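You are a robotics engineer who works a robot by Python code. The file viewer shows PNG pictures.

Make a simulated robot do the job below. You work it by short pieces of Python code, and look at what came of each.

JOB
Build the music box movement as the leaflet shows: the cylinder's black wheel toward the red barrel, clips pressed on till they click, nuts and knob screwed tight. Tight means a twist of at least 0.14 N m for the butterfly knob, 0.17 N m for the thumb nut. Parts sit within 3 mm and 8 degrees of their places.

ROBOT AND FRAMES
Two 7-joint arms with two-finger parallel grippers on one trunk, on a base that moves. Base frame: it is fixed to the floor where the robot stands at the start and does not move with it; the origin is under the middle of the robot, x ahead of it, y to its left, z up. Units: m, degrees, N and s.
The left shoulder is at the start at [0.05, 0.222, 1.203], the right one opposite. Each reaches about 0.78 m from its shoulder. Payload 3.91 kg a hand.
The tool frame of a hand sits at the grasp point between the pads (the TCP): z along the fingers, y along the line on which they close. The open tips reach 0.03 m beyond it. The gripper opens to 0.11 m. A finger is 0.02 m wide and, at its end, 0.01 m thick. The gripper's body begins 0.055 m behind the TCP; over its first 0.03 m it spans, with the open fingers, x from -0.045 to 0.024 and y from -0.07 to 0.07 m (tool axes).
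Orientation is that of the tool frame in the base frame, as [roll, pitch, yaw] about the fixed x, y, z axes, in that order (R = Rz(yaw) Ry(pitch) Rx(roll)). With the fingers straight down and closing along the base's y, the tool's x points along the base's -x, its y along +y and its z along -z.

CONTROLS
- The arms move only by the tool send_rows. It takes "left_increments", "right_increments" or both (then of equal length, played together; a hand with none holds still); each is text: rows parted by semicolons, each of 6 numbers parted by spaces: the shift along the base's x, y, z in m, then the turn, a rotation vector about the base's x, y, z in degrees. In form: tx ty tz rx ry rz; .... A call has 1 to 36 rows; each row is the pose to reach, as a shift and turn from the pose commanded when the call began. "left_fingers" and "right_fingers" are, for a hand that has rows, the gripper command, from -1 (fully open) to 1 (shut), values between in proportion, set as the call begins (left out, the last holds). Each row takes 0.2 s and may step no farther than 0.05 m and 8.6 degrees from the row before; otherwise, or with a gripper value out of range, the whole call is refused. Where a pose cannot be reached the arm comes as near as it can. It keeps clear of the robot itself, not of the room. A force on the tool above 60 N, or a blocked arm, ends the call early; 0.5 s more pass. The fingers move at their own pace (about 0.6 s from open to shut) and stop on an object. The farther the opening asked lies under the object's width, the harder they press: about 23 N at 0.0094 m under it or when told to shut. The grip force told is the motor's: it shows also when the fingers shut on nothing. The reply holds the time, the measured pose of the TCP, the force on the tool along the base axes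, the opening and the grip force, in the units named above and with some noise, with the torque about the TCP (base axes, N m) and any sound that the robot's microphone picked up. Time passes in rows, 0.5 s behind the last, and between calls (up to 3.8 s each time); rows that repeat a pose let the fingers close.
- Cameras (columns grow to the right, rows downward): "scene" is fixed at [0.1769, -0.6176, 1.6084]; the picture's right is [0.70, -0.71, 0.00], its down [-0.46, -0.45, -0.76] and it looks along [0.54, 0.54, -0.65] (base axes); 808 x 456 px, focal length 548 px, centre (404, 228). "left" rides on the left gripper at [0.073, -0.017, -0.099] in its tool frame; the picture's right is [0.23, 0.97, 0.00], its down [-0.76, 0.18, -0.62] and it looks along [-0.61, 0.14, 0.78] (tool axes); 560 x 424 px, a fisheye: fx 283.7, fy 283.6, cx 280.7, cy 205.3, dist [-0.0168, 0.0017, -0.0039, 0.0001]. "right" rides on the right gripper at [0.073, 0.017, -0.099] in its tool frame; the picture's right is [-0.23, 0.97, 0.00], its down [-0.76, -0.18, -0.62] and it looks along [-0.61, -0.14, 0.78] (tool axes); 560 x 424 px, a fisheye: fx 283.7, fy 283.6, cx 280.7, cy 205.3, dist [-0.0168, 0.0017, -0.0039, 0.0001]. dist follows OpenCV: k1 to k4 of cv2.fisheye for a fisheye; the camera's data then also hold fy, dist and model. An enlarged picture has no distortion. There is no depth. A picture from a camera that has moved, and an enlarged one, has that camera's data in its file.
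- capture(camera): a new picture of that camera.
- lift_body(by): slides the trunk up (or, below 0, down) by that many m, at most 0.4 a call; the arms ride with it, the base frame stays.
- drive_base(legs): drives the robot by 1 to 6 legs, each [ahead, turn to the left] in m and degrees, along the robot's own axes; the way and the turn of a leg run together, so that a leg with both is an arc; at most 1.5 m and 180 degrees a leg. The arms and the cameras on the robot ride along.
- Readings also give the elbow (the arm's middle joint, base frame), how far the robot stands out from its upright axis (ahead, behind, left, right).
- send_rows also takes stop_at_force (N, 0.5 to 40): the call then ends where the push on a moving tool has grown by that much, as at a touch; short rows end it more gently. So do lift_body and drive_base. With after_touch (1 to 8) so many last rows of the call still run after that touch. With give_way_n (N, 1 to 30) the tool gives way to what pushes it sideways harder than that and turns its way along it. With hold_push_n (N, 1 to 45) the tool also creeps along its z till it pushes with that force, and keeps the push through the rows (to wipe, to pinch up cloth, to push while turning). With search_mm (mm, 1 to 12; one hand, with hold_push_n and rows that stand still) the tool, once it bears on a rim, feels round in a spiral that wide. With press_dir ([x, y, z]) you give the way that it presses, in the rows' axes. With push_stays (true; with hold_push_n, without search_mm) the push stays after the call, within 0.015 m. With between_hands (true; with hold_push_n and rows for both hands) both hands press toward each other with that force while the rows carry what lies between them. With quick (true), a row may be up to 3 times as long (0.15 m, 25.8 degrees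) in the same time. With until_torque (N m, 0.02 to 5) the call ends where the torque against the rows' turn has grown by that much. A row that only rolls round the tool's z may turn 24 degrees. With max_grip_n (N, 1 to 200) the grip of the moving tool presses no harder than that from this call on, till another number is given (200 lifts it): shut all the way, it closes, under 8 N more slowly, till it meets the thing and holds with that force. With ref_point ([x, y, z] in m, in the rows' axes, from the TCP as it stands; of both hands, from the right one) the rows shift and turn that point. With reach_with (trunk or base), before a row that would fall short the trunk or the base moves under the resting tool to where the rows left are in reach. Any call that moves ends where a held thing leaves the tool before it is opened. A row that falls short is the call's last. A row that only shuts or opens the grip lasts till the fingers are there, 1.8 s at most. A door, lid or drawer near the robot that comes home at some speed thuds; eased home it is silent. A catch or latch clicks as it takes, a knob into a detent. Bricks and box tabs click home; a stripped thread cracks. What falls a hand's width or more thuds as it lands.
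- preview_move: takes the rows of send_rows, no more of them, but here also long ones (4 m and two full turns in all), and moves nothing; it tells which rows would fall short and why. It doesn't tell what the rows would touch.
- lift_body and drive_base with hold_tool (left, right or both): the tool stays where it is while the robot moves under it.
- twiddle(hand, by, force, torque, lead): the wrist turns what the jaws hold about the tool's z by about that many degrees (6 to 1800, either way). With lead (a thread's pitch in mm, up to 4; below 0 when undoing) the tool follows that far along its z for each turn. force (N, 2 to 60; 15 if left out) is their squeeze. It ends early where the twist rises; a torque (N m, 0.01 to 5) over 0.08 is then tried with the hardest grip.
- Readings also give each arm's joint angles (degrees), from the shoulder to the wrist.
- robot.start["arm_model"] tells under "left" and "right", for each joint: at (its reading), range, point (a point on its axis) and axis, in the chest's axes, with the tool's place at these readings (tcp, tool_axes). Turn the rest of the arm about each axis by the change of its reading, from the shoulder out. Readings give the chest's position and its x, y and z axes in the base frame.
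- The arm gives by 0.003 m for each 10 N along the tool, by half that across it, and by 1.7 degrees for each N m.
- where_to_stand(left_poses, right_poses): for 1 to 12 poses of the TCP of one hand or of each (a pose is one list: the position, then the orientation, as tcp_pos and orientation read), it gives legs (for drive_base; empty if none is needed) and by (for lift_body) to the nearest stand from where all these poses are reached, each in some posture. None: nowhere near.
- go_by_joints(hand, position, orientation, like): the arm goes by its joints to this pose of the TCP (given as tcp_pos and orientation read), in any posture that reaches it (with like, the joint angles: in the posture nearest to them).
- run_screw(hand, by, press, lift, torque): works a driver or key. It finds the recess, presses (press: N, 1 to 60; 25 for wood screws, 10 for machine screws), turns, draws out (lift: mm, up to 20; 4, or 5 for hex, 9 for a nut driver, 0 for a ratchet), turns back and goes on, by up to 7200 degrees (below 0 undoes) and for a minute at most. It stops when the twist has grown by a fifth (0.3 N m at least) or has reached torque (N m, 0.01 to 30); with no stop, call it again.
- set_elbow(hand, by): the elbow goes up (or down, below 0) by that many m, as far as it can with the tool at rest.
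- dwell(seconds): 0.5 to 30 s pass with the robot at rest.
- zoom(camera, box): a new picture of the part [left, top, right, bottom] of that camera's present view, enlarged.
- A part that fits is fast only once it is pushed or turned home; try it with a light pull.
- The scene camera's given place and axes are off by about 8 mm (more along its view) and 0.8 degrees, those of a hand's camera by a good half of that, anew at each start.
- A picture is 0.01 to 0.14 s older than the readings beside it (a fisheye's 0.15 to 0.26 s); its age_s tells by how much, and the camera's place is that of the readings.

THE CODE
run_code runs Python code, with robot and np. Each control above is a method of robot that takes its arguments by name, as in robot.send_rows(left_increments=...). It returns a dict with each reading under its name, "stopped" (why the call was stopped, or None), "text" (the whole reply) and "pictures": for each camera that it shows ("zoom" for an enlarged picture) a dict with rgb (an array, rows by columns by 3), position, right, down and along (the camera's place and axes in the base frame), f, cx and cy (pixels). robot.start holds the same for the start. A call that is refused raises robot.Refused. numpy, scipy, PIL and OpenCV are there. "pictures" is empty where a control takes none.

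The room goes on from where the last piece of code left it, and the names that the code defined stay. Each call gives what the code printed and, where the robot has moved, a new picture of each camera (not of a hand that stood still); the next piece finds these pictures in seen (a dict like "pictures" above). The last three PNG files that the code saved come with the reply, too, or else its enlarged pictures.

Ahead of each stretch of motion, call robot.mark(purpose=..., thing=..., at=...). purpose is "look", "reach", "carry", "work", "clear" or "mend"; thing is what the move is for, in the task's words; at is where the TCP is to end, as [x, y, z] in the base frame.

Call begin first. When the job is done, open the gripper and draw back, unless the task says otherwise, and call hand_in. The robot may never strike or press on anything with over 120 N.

Request:
begin()

```text
The code runs in /workdir/runs/start0.
time_s: 0.0
left_tcp_pos: [0.5471, 0.1144, 1.3023]
left_orientation: [180.0, 0.2, 180.0]
left_contact_force: [0.0, -0.6, 0.5]
left_torque: [0.03, -0.01, 0.02]
left_width: 0.1099
left_grasp_force: 0.0
left_joint angles: [123.1, -1.9, -108.3, 18.8, 119.2, -115.2, 21.8]
left_elbow: [0.3004, 0.1926, 1.3604]
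right_tcp_pos: [0.3497, -0.3075, 1.1598]
right_orientation: [-180.0, 0.0, -179.9]
right_contact_force: [-0.3, 0.3, -0.4]
right_torque: [-0.01, 0.0, 0.01]
right_width: 0.11
right_grasp_force: 0.0
right_joint angles: [-9.6, 129.0, 19.9, 116.0, -52.2, 79.7, -147.2]
right_elbow: [0.102, -0.4454, 1.3899]
trunk travel left (down, up): [-0.445, 0.038]
robot x, y, heading: [-0.0009, -0.0012, 0.1]
stands out: [0.592, 0.293, 0.293, 0.524]
chest position: [0.0008, -0.0009, 1.2025]
chest axes: [[1.0, 0.0, 0.0], [0.0, 1.0, 0.0], [0.0, 0.0, 1.0]]
at 0 s; pictures: scene, right, left
```

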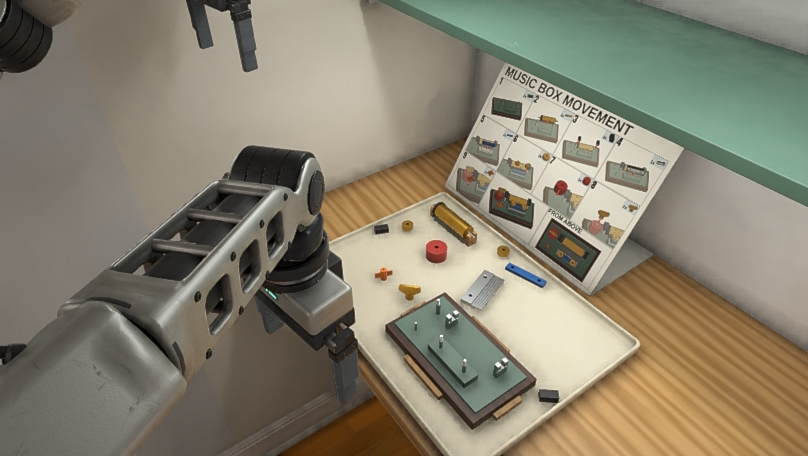

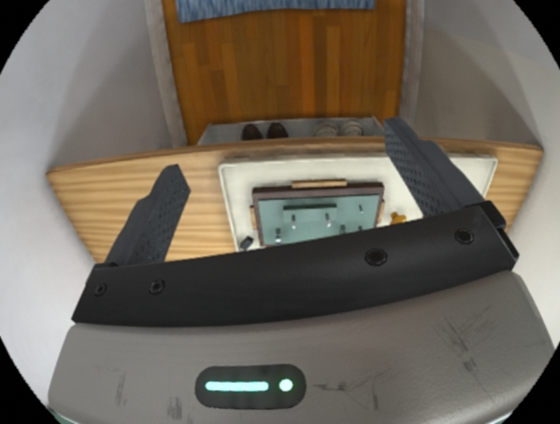

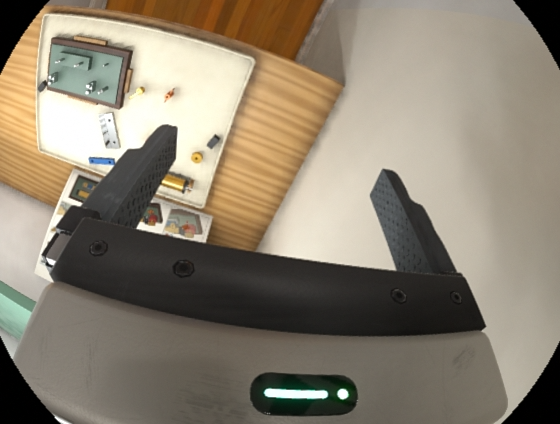

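```python
from PIL import Image
import cv2
def save(p,name,s=1):
    im=Image.fromarray(p['rgb'] if isinstance(p,dict) else p)
    if s!=1: im=im.resize((int(im.width*s),int(im.height*s)),Image.LANCZOS)
    im.save(name)
def Z(cam,box,name,s=1):
    r=robot.zoom(camera=cam,box=box); p=r['pictures']['zoom']; save(p,name,s); return p
z=Z('scene',[440,55,690,300],'a.png',2)
print(z['rgb'].shape,{k:v for k,v in z.items() if k!='rgb'})
z2=Z('scene',[360,185,570,320],'b.png',1.5)
z3=Z('scene',[370,280,580,440],'c.png',1.5)
print(robot.start.keys())
print(robot.start['arm_model'])
```

```text
(456, 808, 3) {'position': array([ 0.1769, -0.6176,  1.6084]), 'right': array([ 0.7012, -0.713 ,  0.    ]), 'down': array([-0.46  , -0.4524, -0.764 ]), 'along': array([ 0.5447,  0.5357, -0.6452]), 'f': 1020.2, 'cx': 104.3, 'cy': 322.0, 'age_s': 0.07}
dict_keys(['stopped', 'text', 'time_s', 'left_tcp_pos', 'left_orientation', 'left_contact_force', 'left_torque', 'left_width', 'left_grasp_force', 'left_joint angles', 'left_elbow', 'right_tcp_pos', 'right_orientation', 'right_contact_force', 'right_torque', 'right_width', 'right_grasp_force', 'right_joint angles', 'right_elbow', 'trunk travel left (down, up)', 'robot x, y, heading', 'stands out', 'chest position', 'chest axes', 'pictures', 'arm_model'])
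{'left': {'at': [123.13, -1.89, -108.34, 18.75, 119.2, -115.17, 21.84], 'range': [[-66.0, 170.0], [-23.0, 147.0], [-147.0, 147.0], [2.0, 144.0], [-164.0, 164.0], [-115.0, 115.0], [-172.0, 172.0]], 'point': [[0.05, 0.1578, 0.0], [0.05, 0.2222, 0.0], [0.1247, 0.2193, 0.0488], [0.302, 0.1935, 0.157], [0.382, 0.1802, 0.2051], [0.5464, 0.1144, 0.2888], [0.5465, 0.1143, 0.2338]], 'axis': [[0.0, -1.0, 0.0], [-0.5466, 0.0, 0.8374], [-0.837, 0.033, -0.5463], [0.5275, 0.3145, -0.7892], [-0.8394, 0.3362, -0.4271], [-0.3717, -0.9283, -0.0002], [-0.0019, 0.0005, 1.0]], 'slides': [False, False, False, False, False, False, False], 'tcp': [0.5467, 0.1143, 0.0988], 'tool_axes': [[-1.0, -0.0003, -0.0019], [-0.0003, 1.0, -0.0005], [0.0019, -0.0005, -1.0]]}, 'right': {'at': [-9.61, 128.99, 19.9, 116.04, -52.2, 79.68, -147.21], 'range': [[-66.0, 170.0], [-23.0, 147.0], [-147.0, 147.0], [2.0, 144.0], [-164.0, 164.0], [-115.0, 115.0], [-172.0, 172.0]], 'point': [[0.05, -0.1578, 0.0], [0.05, -0.2222, 0.0], [0.0594, -0.2916, 0.0554], [0.1007, -0.4493, 0.1867], [0.1873, -0.4122, 0.1823], [0.3492, -0.3077, 0.1472], [0.3492, -0.3077, 0.0922]], 'axis': [[0.0, -1.0, 0.0], [-0.986, 0.0, 0.1669], [0.105, -0.7772, 0.6204], [-0.2135, 0.5917, 0.7774], [0.8266, 0.5336, -0.1791], [-0.5424, 0.8402, -0.0001], [0.0001, 0.0, -1.0]], 'slides': [False, False, False, False, False, False, False], 'tcp': [0.3492, -0.3077, -0.0428], 'tool_axes': [[-1.0, -0.0009, -0.0001], [-0.0009, 1.0, 0.0], [0.0001, 0.0, -1.0]]}}
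at 0 s; pictures: a.png, b.png, c.png
```

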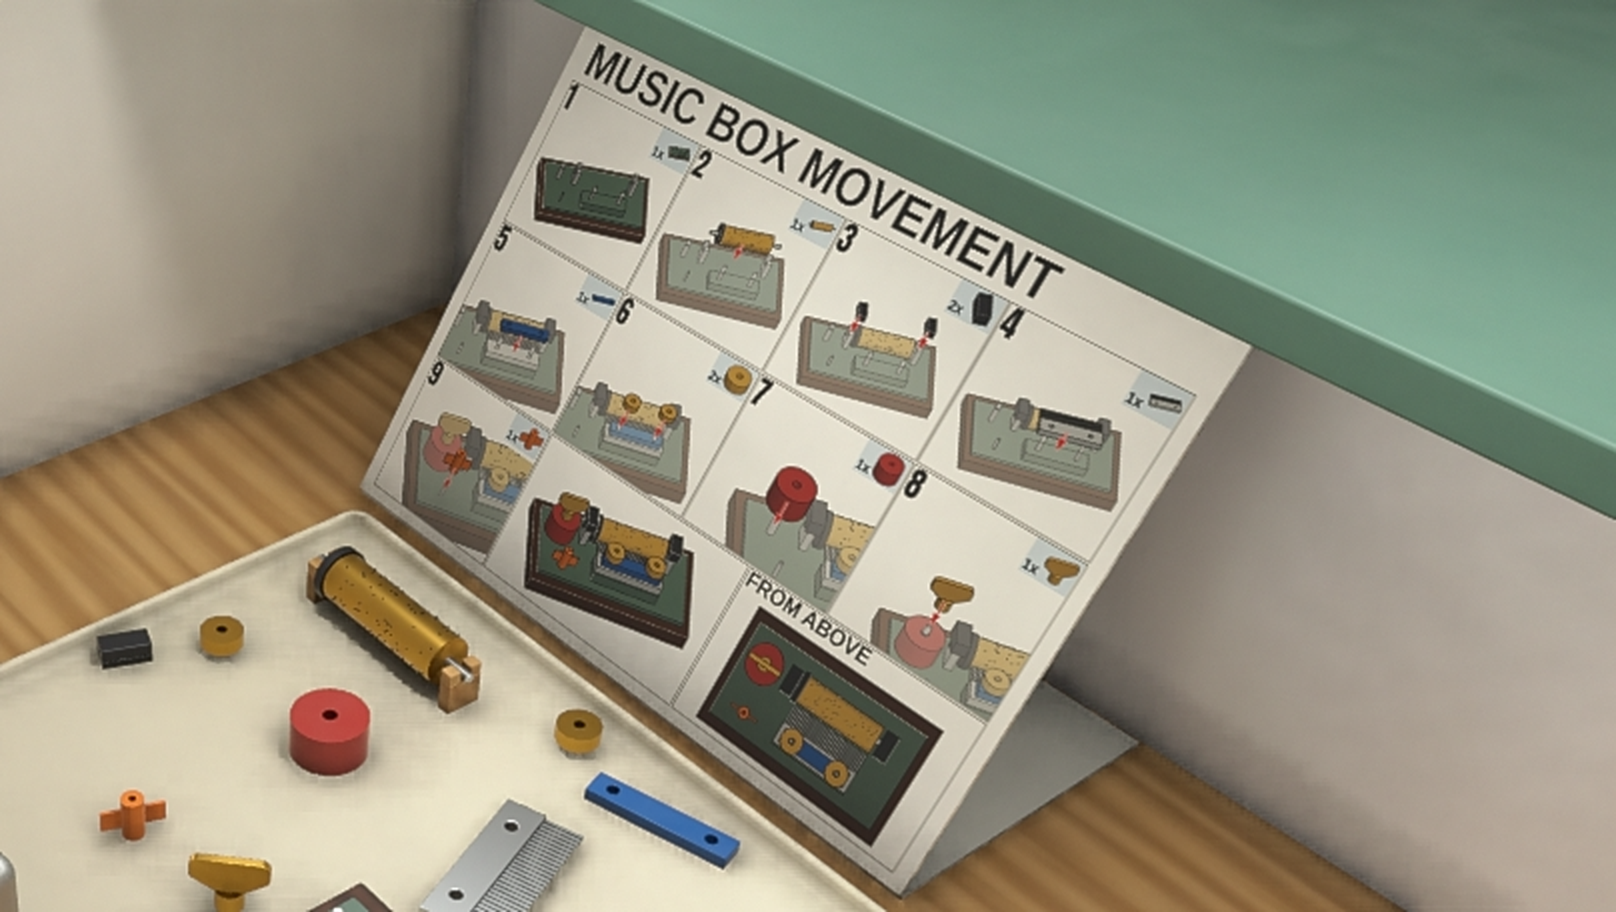

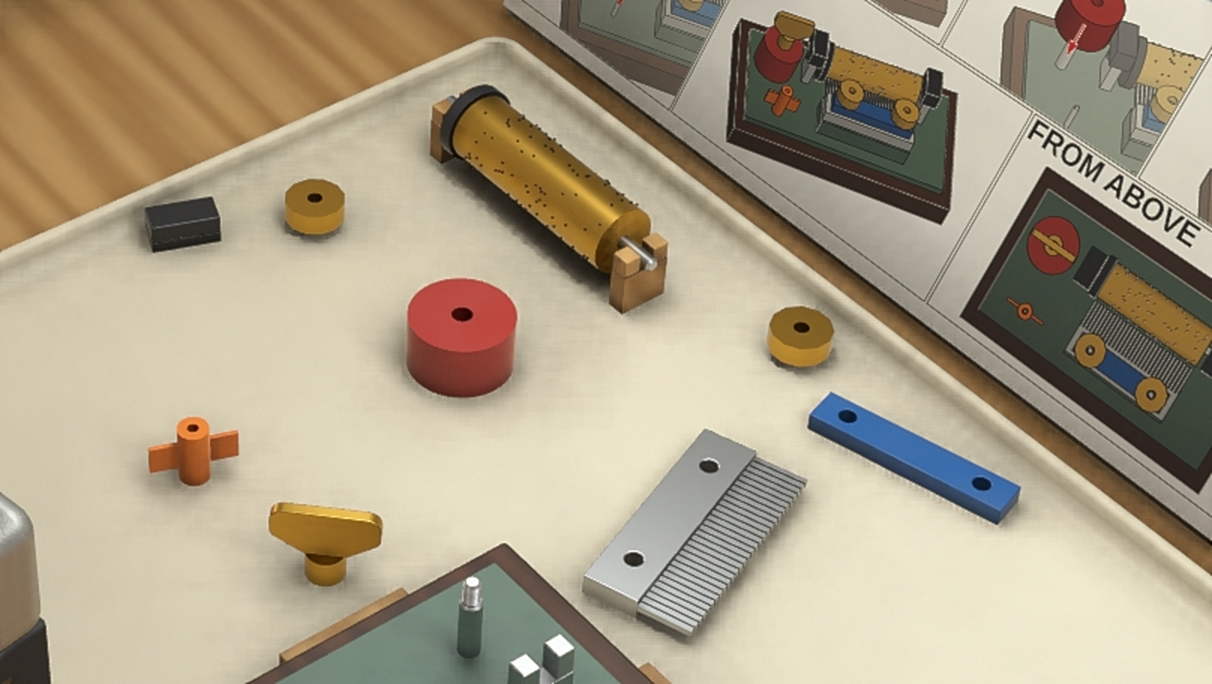

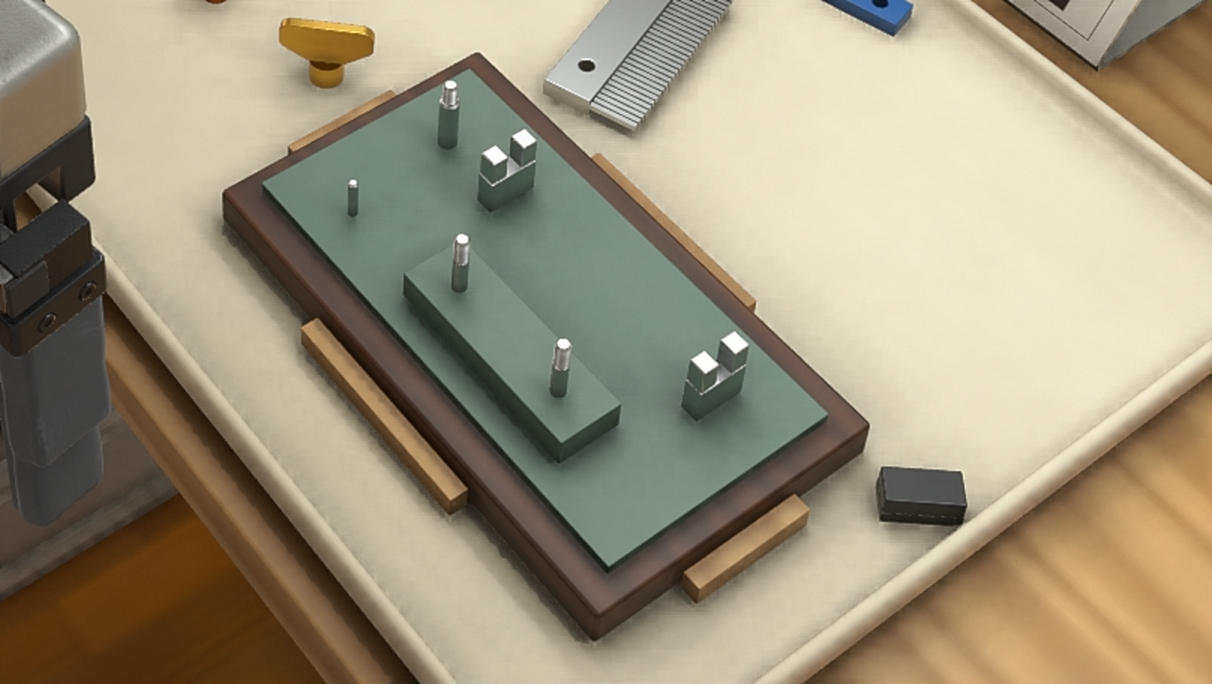

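```python
za=Z('scene',[480,85,615,161],'a.png',2)
zb=Z('scene',[550,120,685,196],'b.png',2)
zc=Z('scene',[450,130,585,206],'c.png',2)
```

```text
at 0 s; pictures: a.png, b.png, c.png
```

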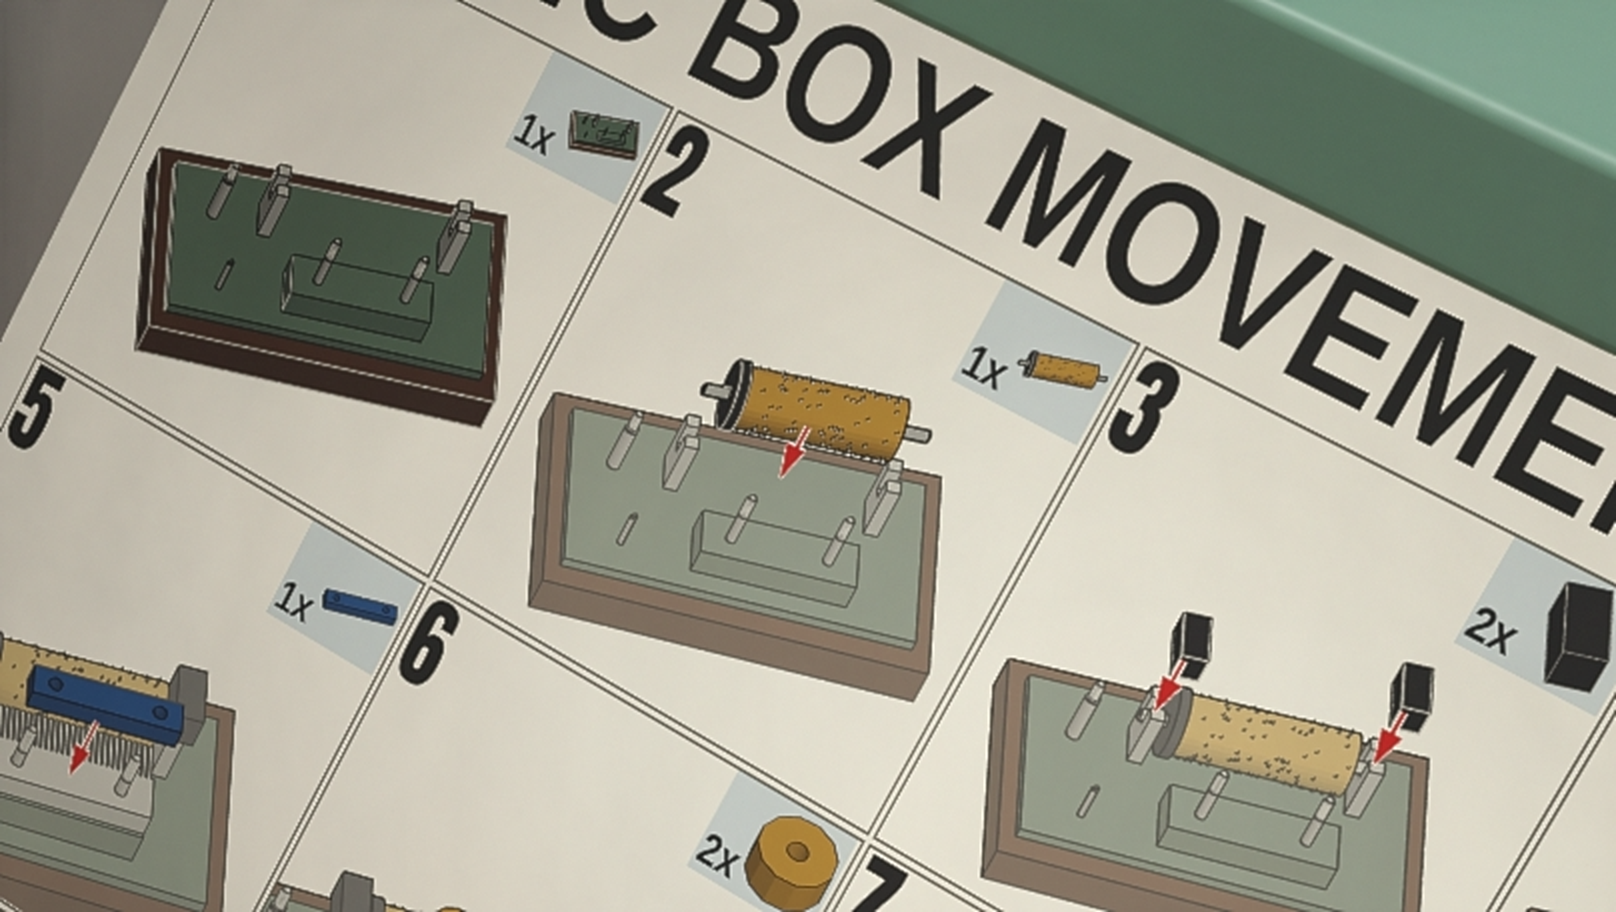

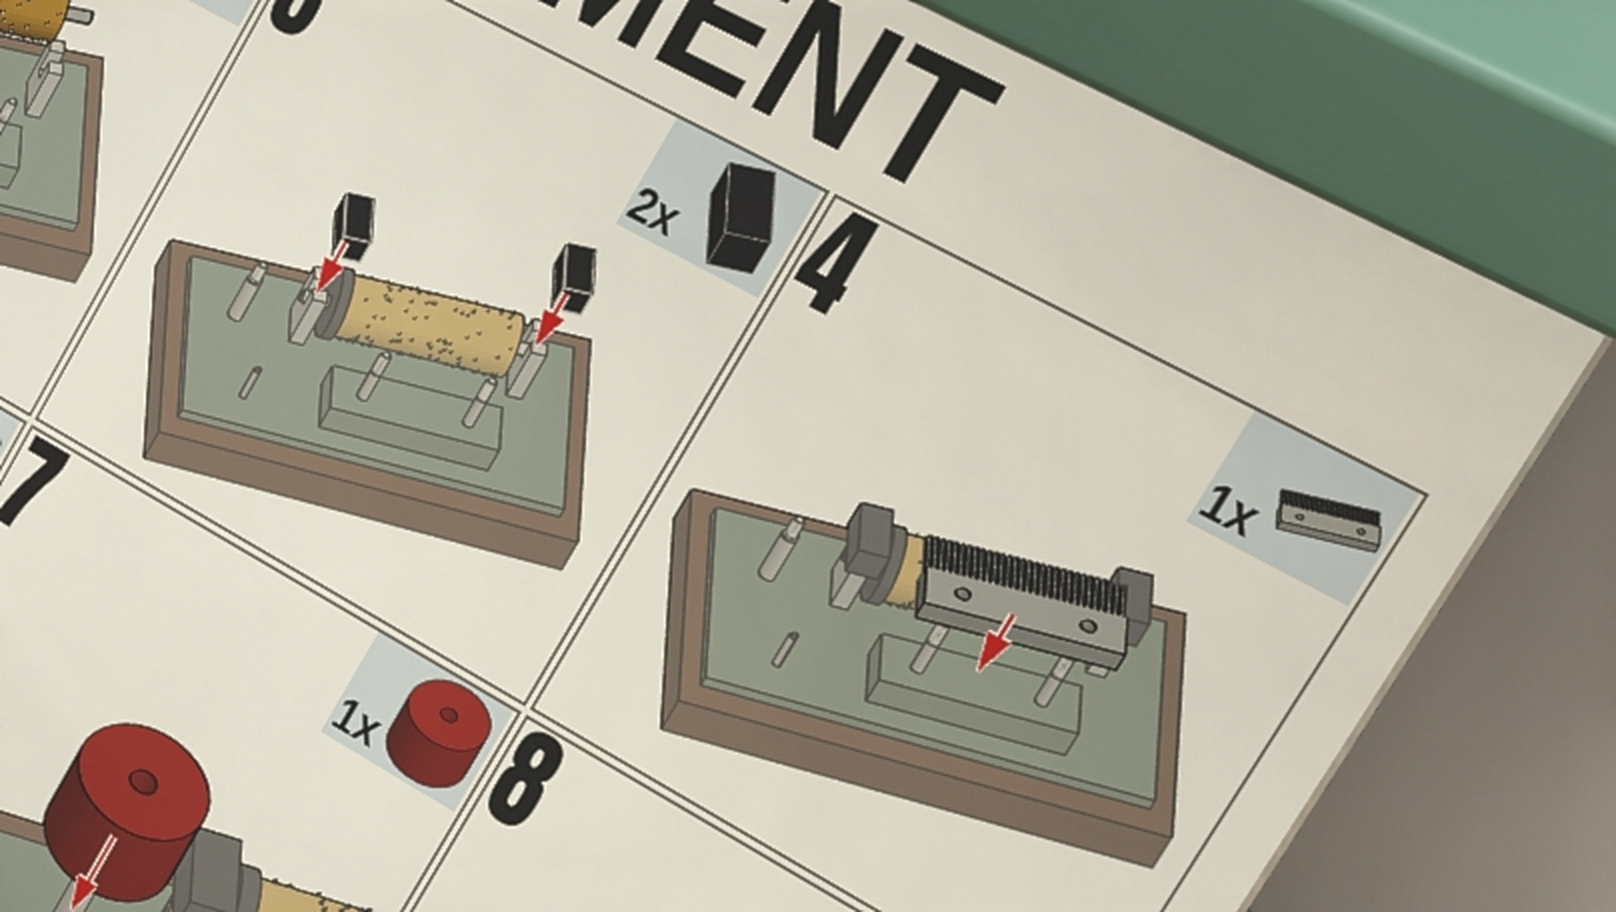

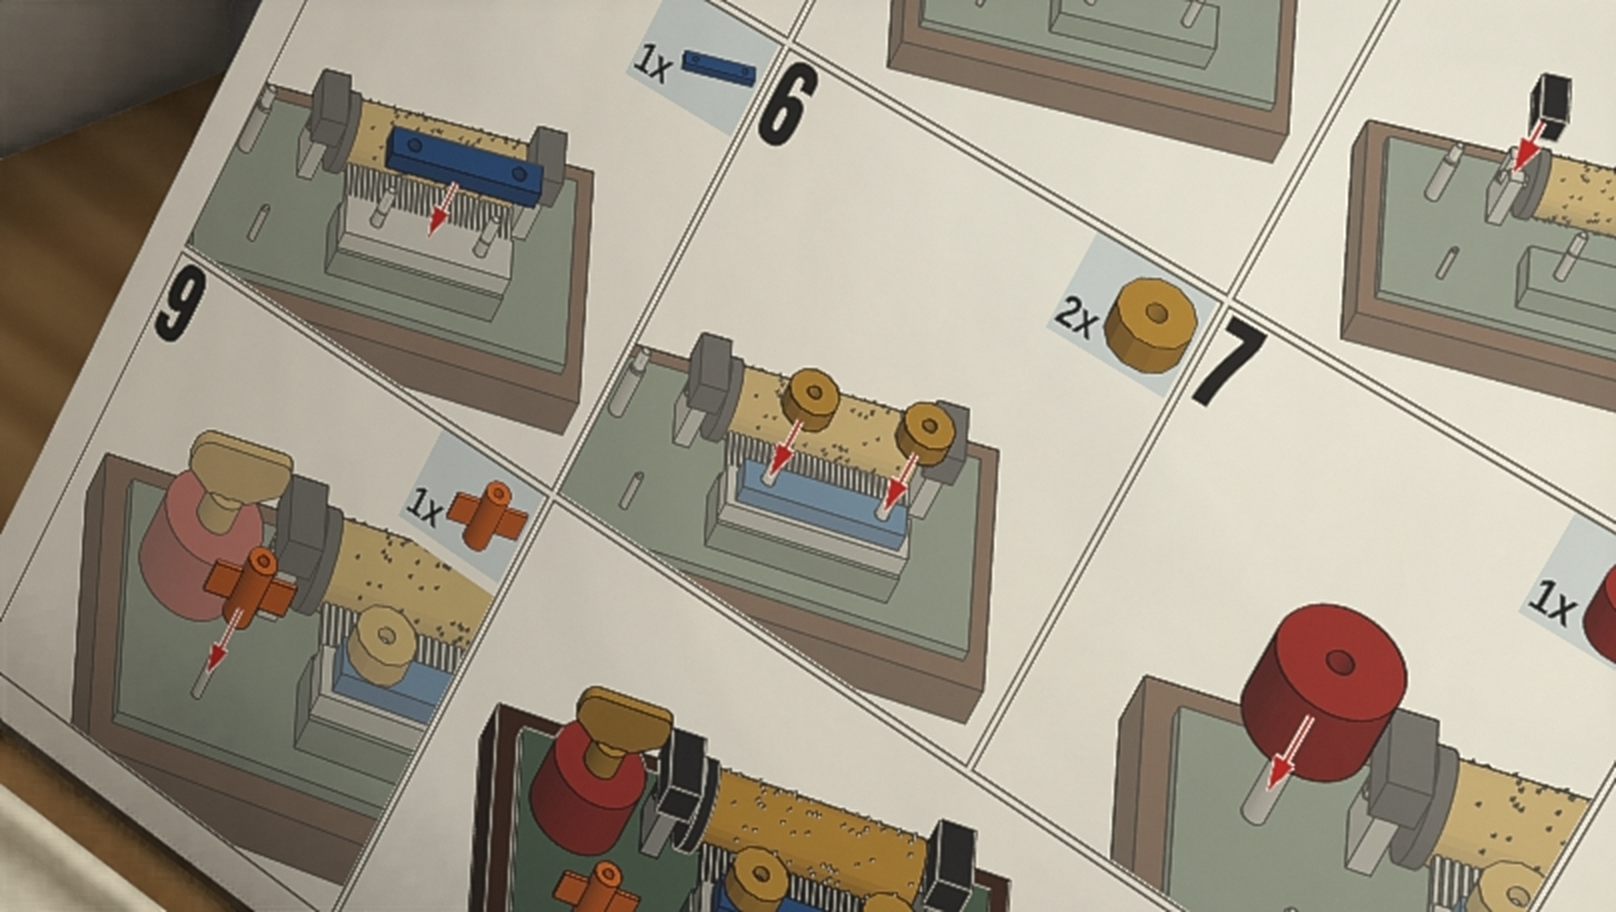

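```python
za=Z('scene',[445,160,580,236],'a.png',2)
zb=Z('scene',[525,170,660,246],'b.png',2)
zc=Z('scene',[500,210,635,286],'c.png',2)
```

```text
at 0 s; pictures: a.png, b.png, c.png
```

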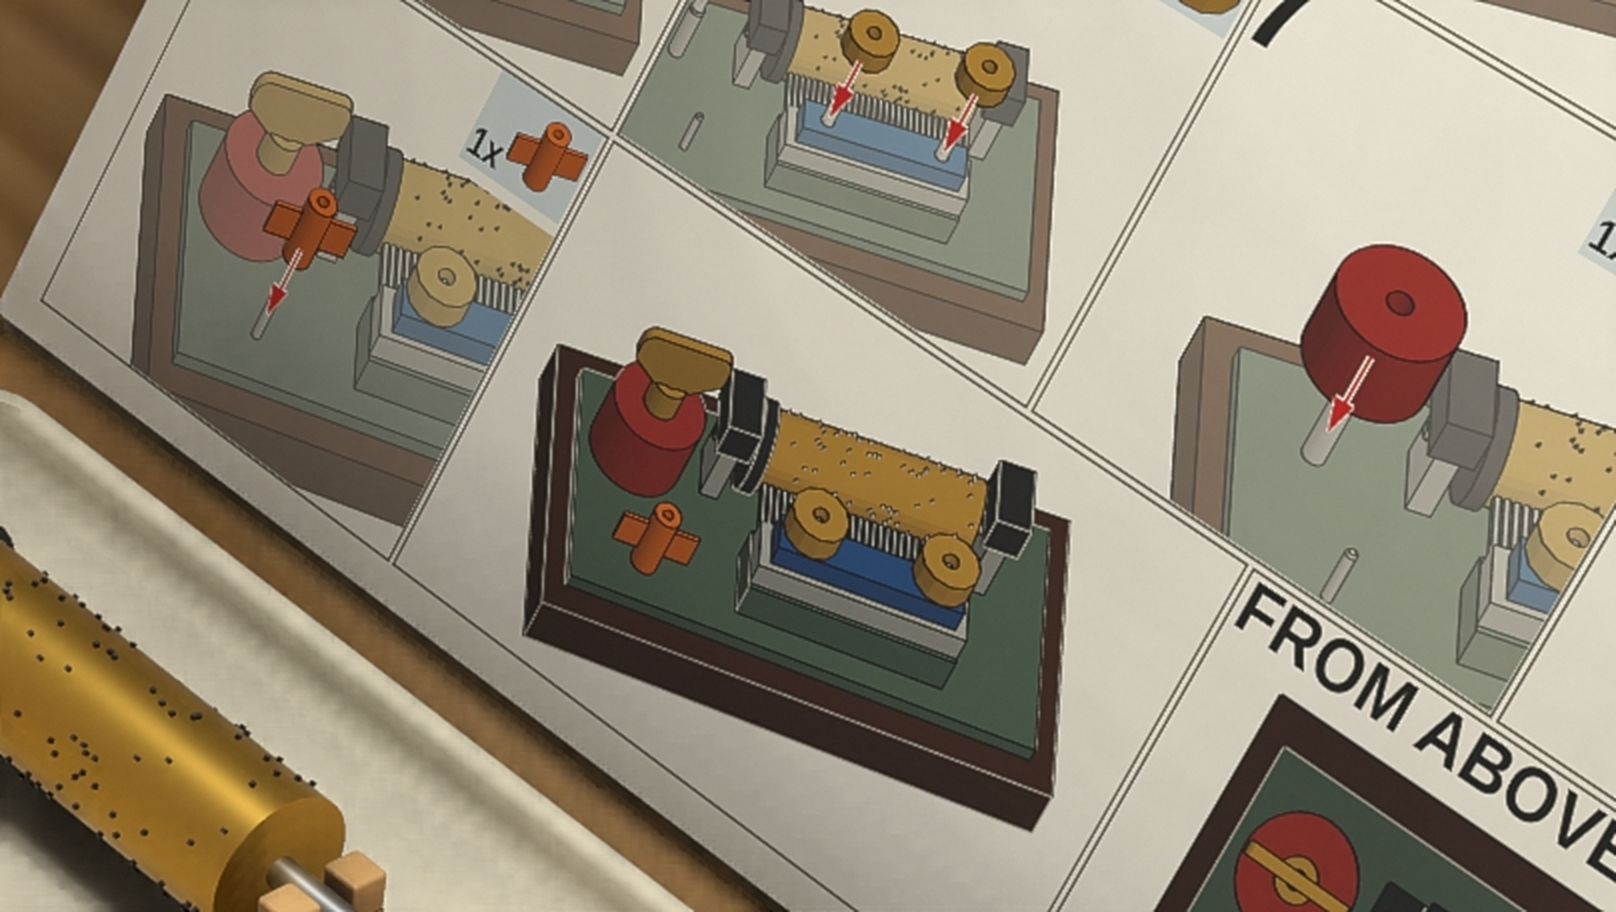

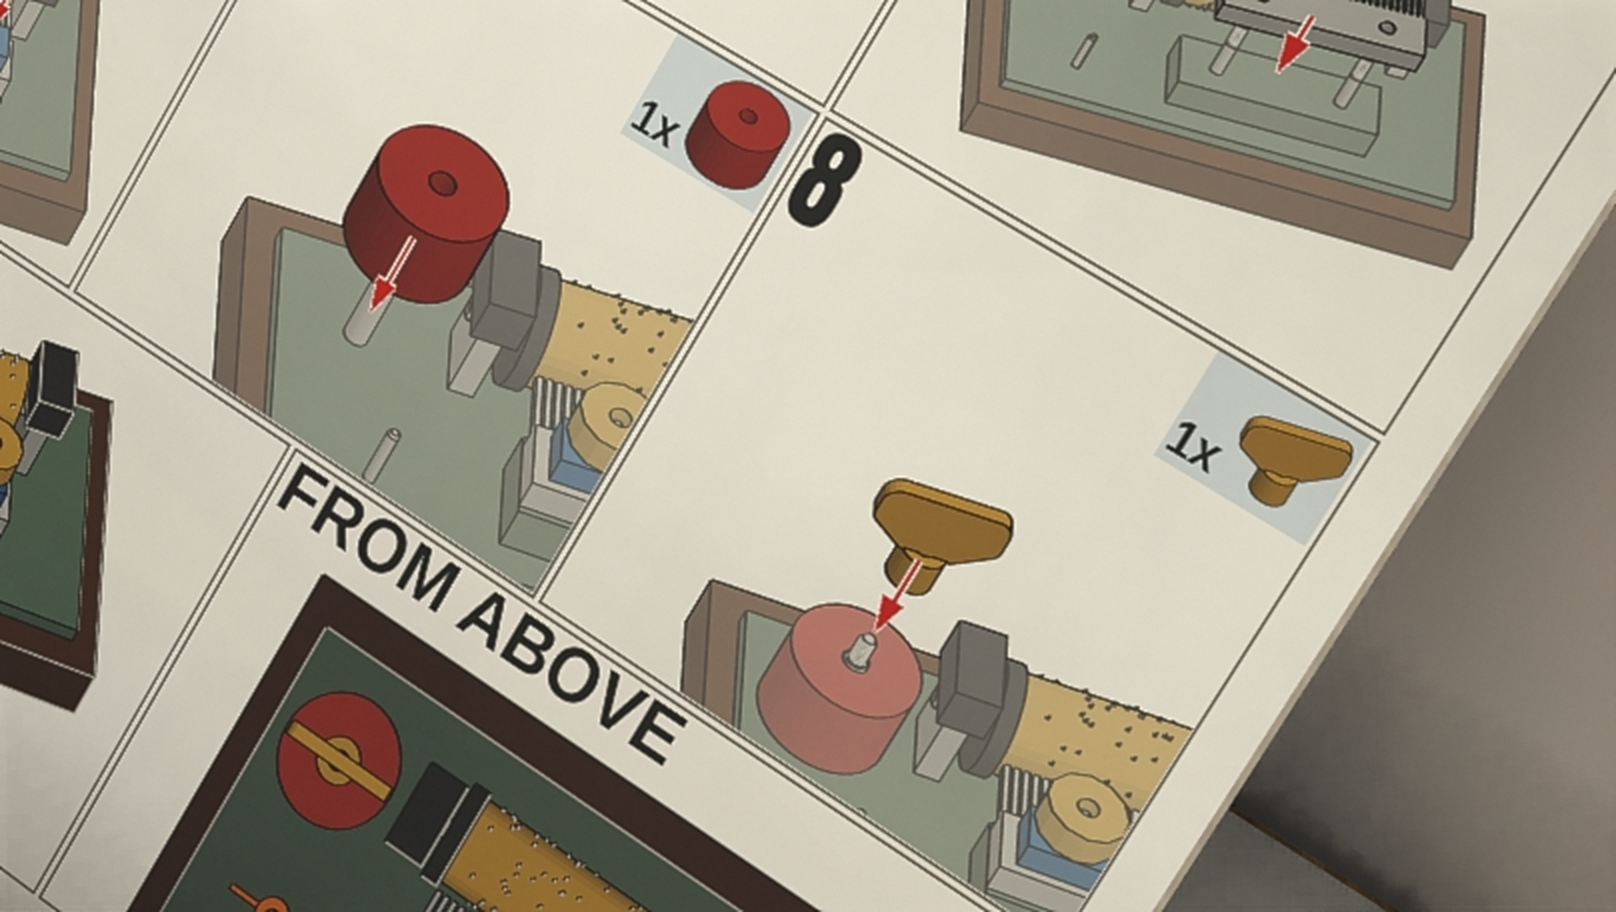

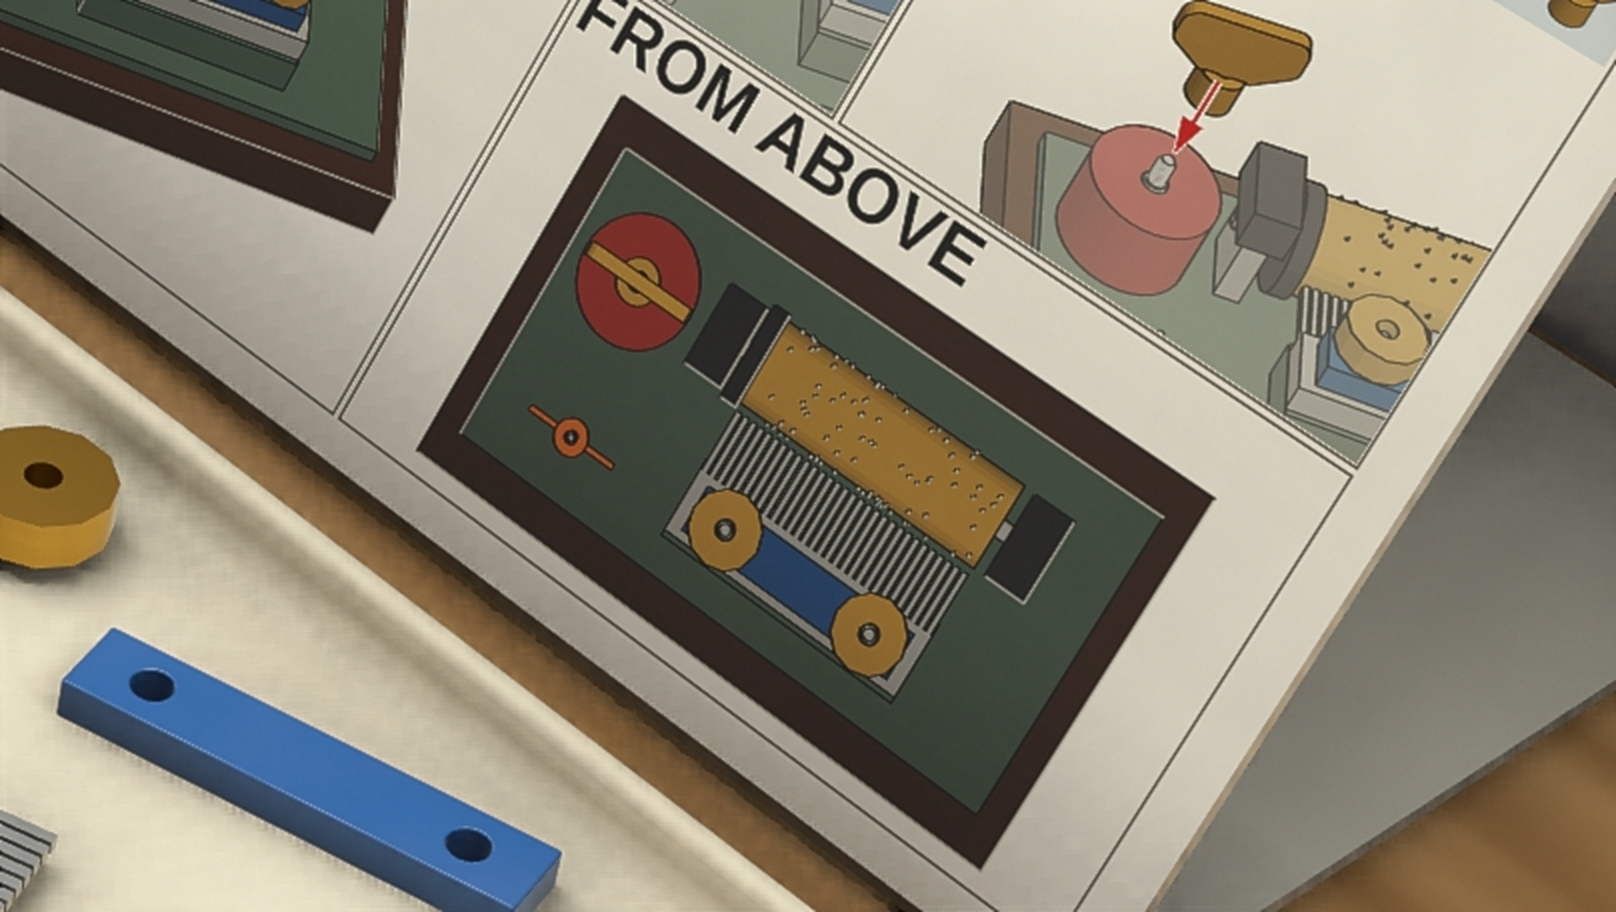

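```python
L1=Z('left',[30,20,160,120],'a.png',2)
L2=Z('left',[80,75,240,205],'b.png',2)
R1=Z('right',[230,150,410,270],'c.png',2)
for p in (L1,L2,R1): print(p['rgb'].shape,{k:v for k,v in p.items() if k!='rgb'})
print({k:v for k,v in robot.start['pictures']['left'].items() if k!='rgb'})
```

```text
(560, 560, 3) {'position': array([0.4738, 0.097 , 1.4002]), 'right': array([-0.2267,  0.974 , -0.0011]), 'down': array([0.7603, 0.1777, 0.6249]), 'along': array([ 0.6088,  0.1408, -0.7808]), 'f': 309.2, 'cx': 662.9, 'cy': 662.9, 'age_s': 0.235}
(560, 560, 3) {'position': array([0.4738, 0.097 , 1.4002]), 'right': array([-0.2267,  0.974 , -0.0011]), 'down': array([0.7603, 0.1777, 0.6249]), 'along': array([ 0.6088,  0.1408, -0.7808]), 'f': 683.7, 'cx': 658.6, 'cy': 494.0, 'age_s': 0.235}
(560, 560, 3) {'position': array([ 0.2752, -0.2893,  1.2584]), 'right': array([2.281e-01, 9.737e-01, 7.000e-04]), 'down': array([ 0.7617, -0.1788,  0.6228]), 'along': array([ 0.6064, -0.1415, -0.7824]), 'f': 815.5, 'cx': 150.0, 'cy': 264.4, 'age_s': 0.162}
{'position': array([0.4738, 0.097 , 1.4002]), 'right': array([-0.2267,  0.974 , -0.0011]), 'down': array([0.7603, 0.1777, 0.6249]), 'along': array([ 0.6088,  0.1408, -0.7808]), 'f': 283.7, 'cx': 280.7, 'cy': 205.3, 'fy': 283.6, 'dist': array([-0.0168,  0.0017, -0.0039,  0.0001]), 'model': 'fisheye', 'age_s': 0.235}
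at 0 s; pictures: a.png, b.png, c.png
```

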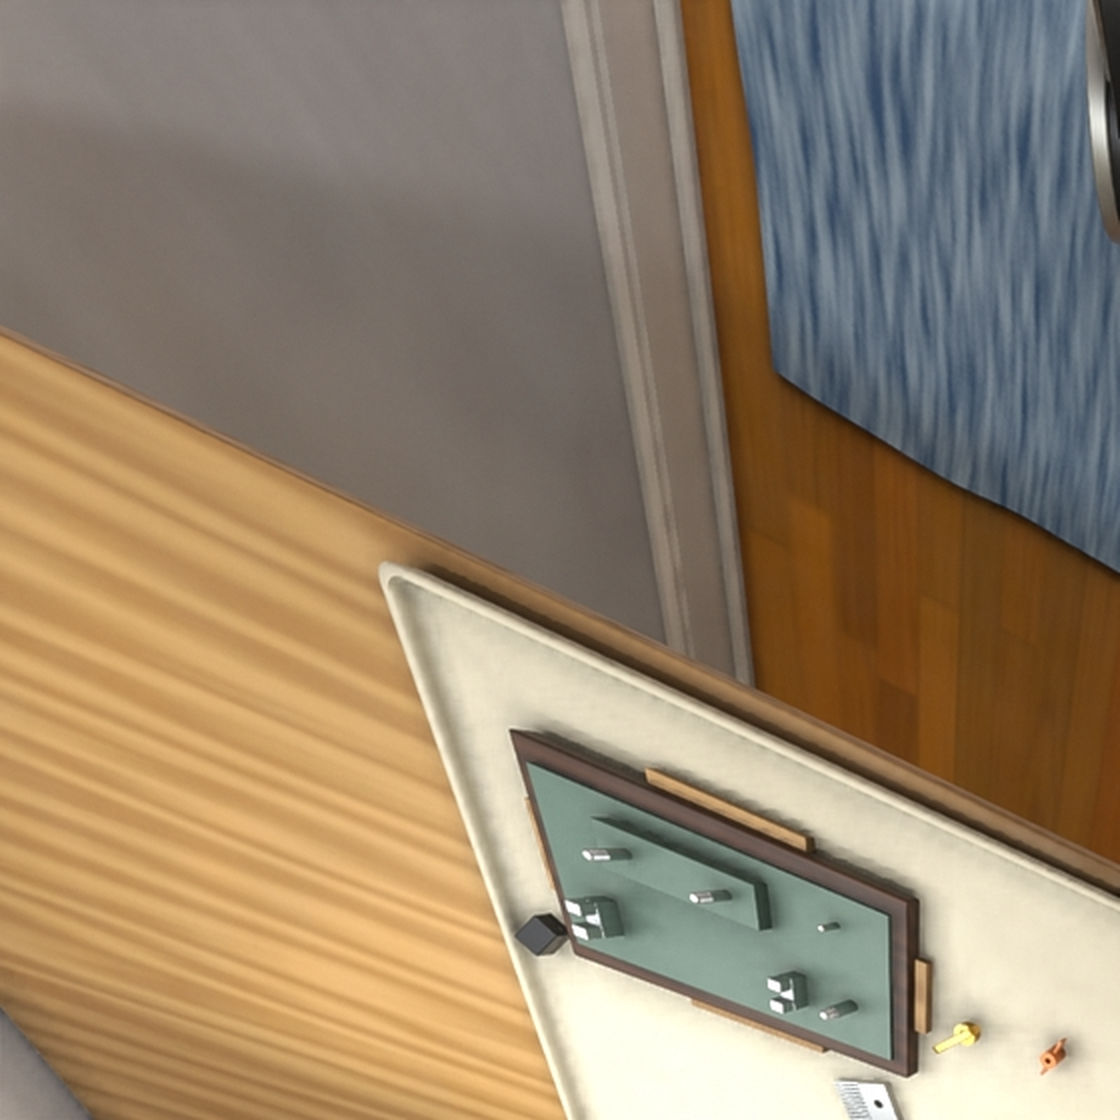

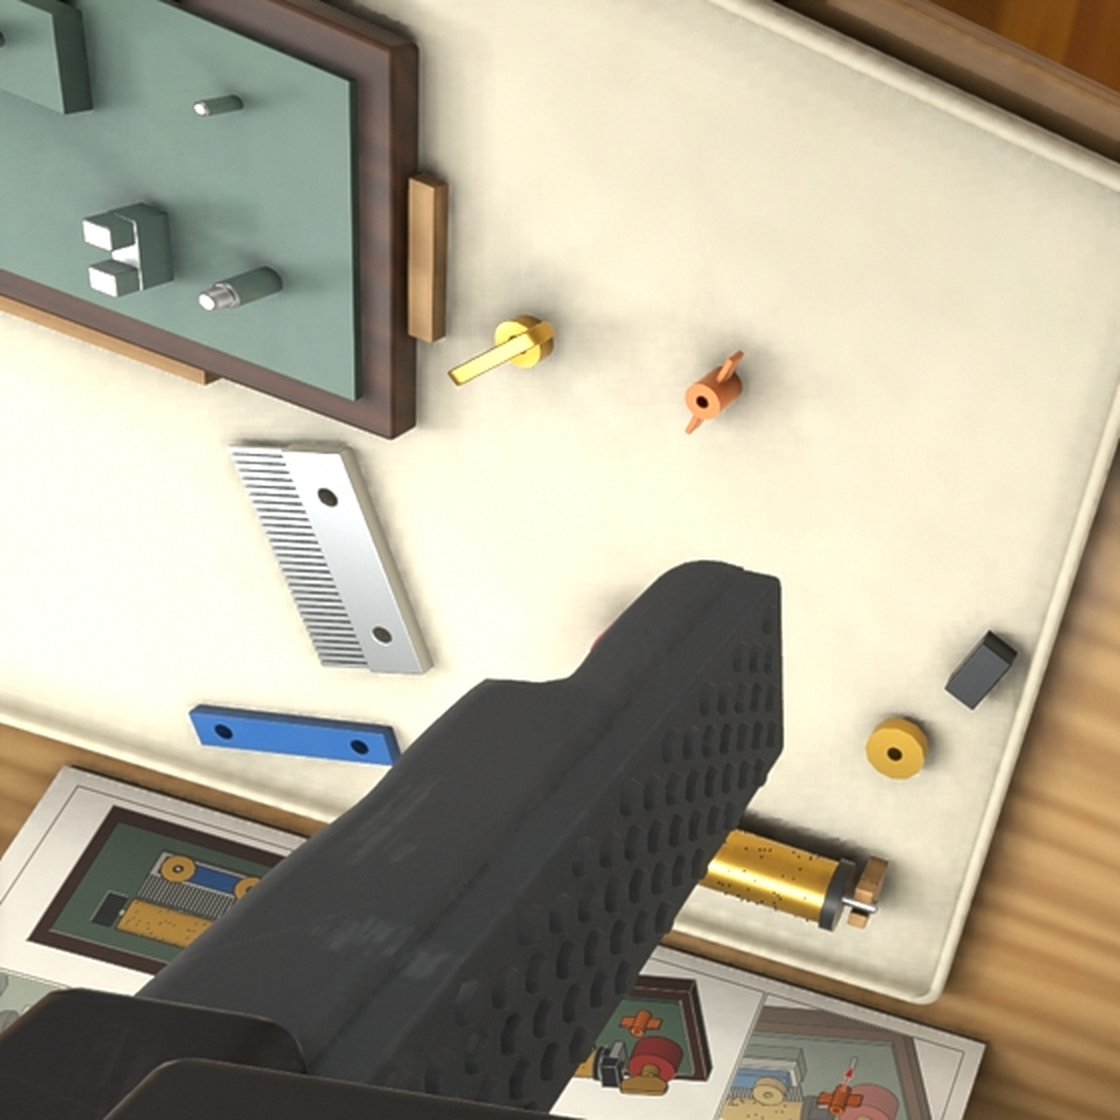

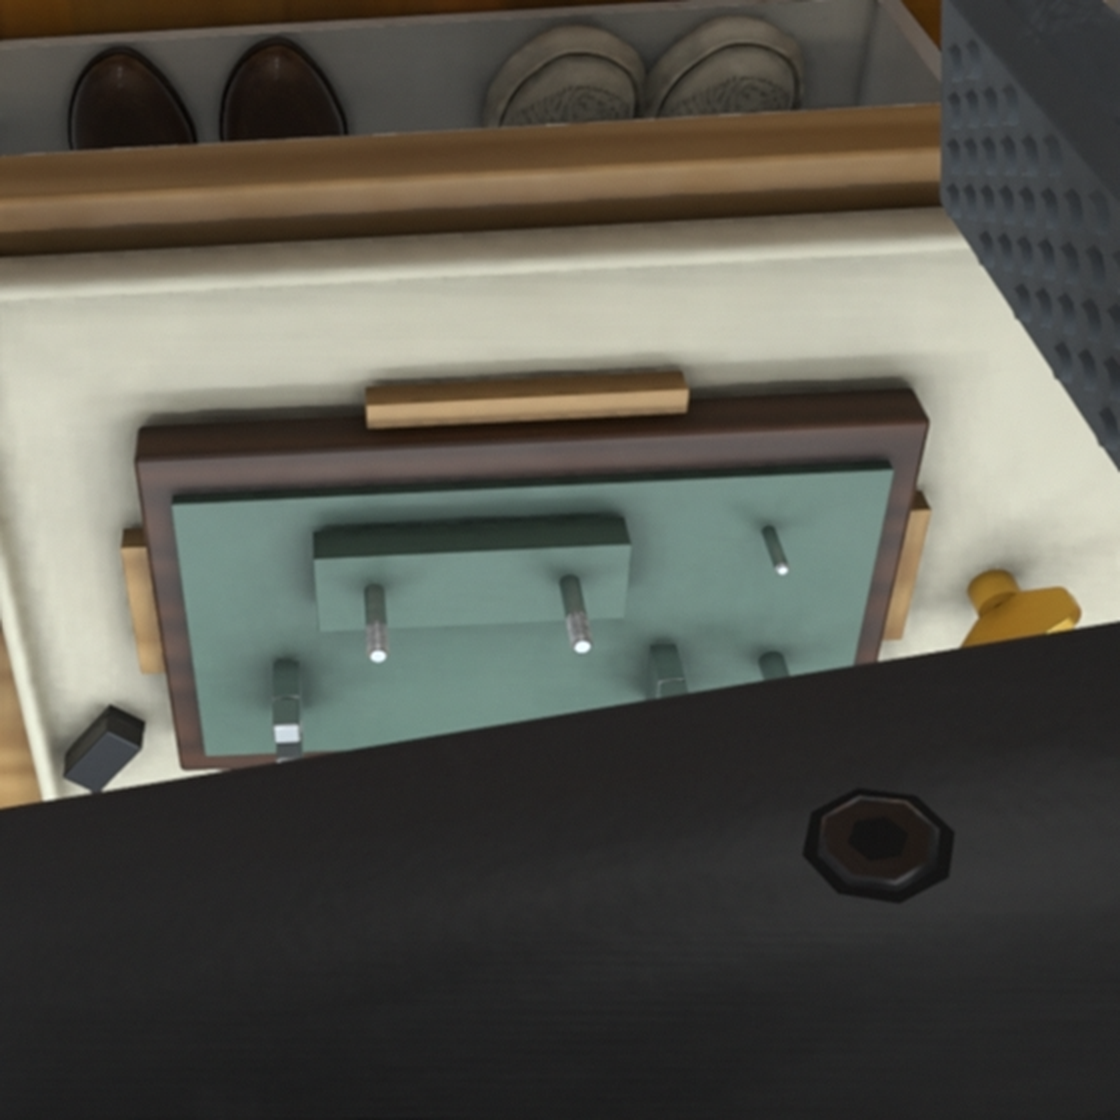

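```python
from scipy.spatial.transform import Rotation as Rot
from scipy.optimize import least_squares
np.set_printoptions(precision=4,suppress=True,linewidth=150)
def ray(p,u,v,s=1):
    u=(u+0.5)/s-0.5; v=(v+0.5)/s-0.5
    d=p['right']*(u-p['cx'])/p['f']+p['down']*(v-p['cy'])/p['f']+p['along']
    return np.array(p['position']),d/np.linalg.norm(d)
def proj(p,X,s=1):
    d=np.array(X)-p['position']; zz=d@p['along']
    return np.array([(p['cx']+p['f']*(d@p['right'])/zz+.5)*s-.5,(p['cy']+p['f']*(d@p['down'])/zz+.5)*s-.5])
def tri(rs):
    A=np.zeros((3,3));b=np.zeros(3)
    for o,d in rs:
        M=np.eye(3)-np.outer(d,d);A+=M;b+=M@o
    X=np.linalg.solve(A,b)
    return X,[round(float(np.linalg.norm(np.cross(X-o,d))),4) for o,d in rs]
def onz(r,zz):
    o,d=r; return o+d*(zz-o[2])/d[2]
pts={
'studR':[ray(z3,563,343,1.5),ray(L1,588,855,2),ray(R1,378,655,2)],
'studL':[ray(z3,462,239,1.5),ray(L1,696,898,2),ray(R1,582,646,2)],
'pin':[ray(z3,353,183,1.5),ray(L2,200,108,2),ray(R1,782,570,2)],
'arbor':[ray(z3,450,86,1.5),ray(L2,206,301,2)],
'plateFL':[ray(z3,263,181,1.5),ray(L2,351,81,2),ray(R1,892,469,2)],
'plateFR':[ray(z3,609,566,1.5),ray(L1,528,763,2),ray(R1,174,505,2)],
'plateBL':[ray(z3,470,69,1.5),ray(L2,356,400,2)],
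'plateBR':[ray(z3,827,412,1.5),ray(R1,206,756,2)],
'fan':[ray(z2,193,427,1.5),ray(L2,702,401,2)],
'nut1':[ray(z2,315,198,1.5),ray(L2,894,754,2)],
'combA':[ray(z2,633,559,1.5),ray(L2,327,497,2)],
'combB':[ray(z2,709,465,1.5),ray(L2,381,634,2)],
'barA':[ray(z2,847,416,1.5),ray(L2,359,746,2)],
'barB':[ray(z2,981,484,1.5),ray(L2,223,731,2)],
}
for k,v in pts.items(): print(k,*tri(v))
```

```text
studR [ 0.5872 -0.337   0.9293] [0.0076, 0.0009, 0.0069]
studL [ 0.5967 -0.2816  0.9291] [0.0076, 0.0012, 0.0066]
pin [ 0.6014 -0.2229  0.9076] [0.0074, 0.0011, 0.0069]
arbor [ 0.6546 -0.2243  0.9283] [0.0035, 0.0035]
plateFL [ 0.5877 -0.187   0.8894] [0.0082, 0.001, 0.0075]
plateFR [ 0.5535 -0.3887  0.8881] [0.0073, 0.0004, 0.0069]
plateBL [ 0.6907 -0.2043  0.8944] [0.004, 0.004]
plateBR [ 0.6574 -0.4068  0.8873] [0.0072, 0.0072]
fan [ 0.6616 -0.0836  0.8981] [0.0037, 0.0037]
nut1 [ 0.796  -0.0151  0.886 ] [0.0038, 0.0038]
combA [ 0.7363 -0.2301  0.8808] [0.0038, 0.0038]
combB [ 0.7912 -0.2207  0.8811] [0.0043, 0.0043]
barA [ 0.8492 -0.2408  0.8793] [0.0044, 0.0044]
barB [ 0.855  -0.2964  0.8786] [0.0043, 0.0043]
at 0 s; pictures: none, as the robot has not moved
```

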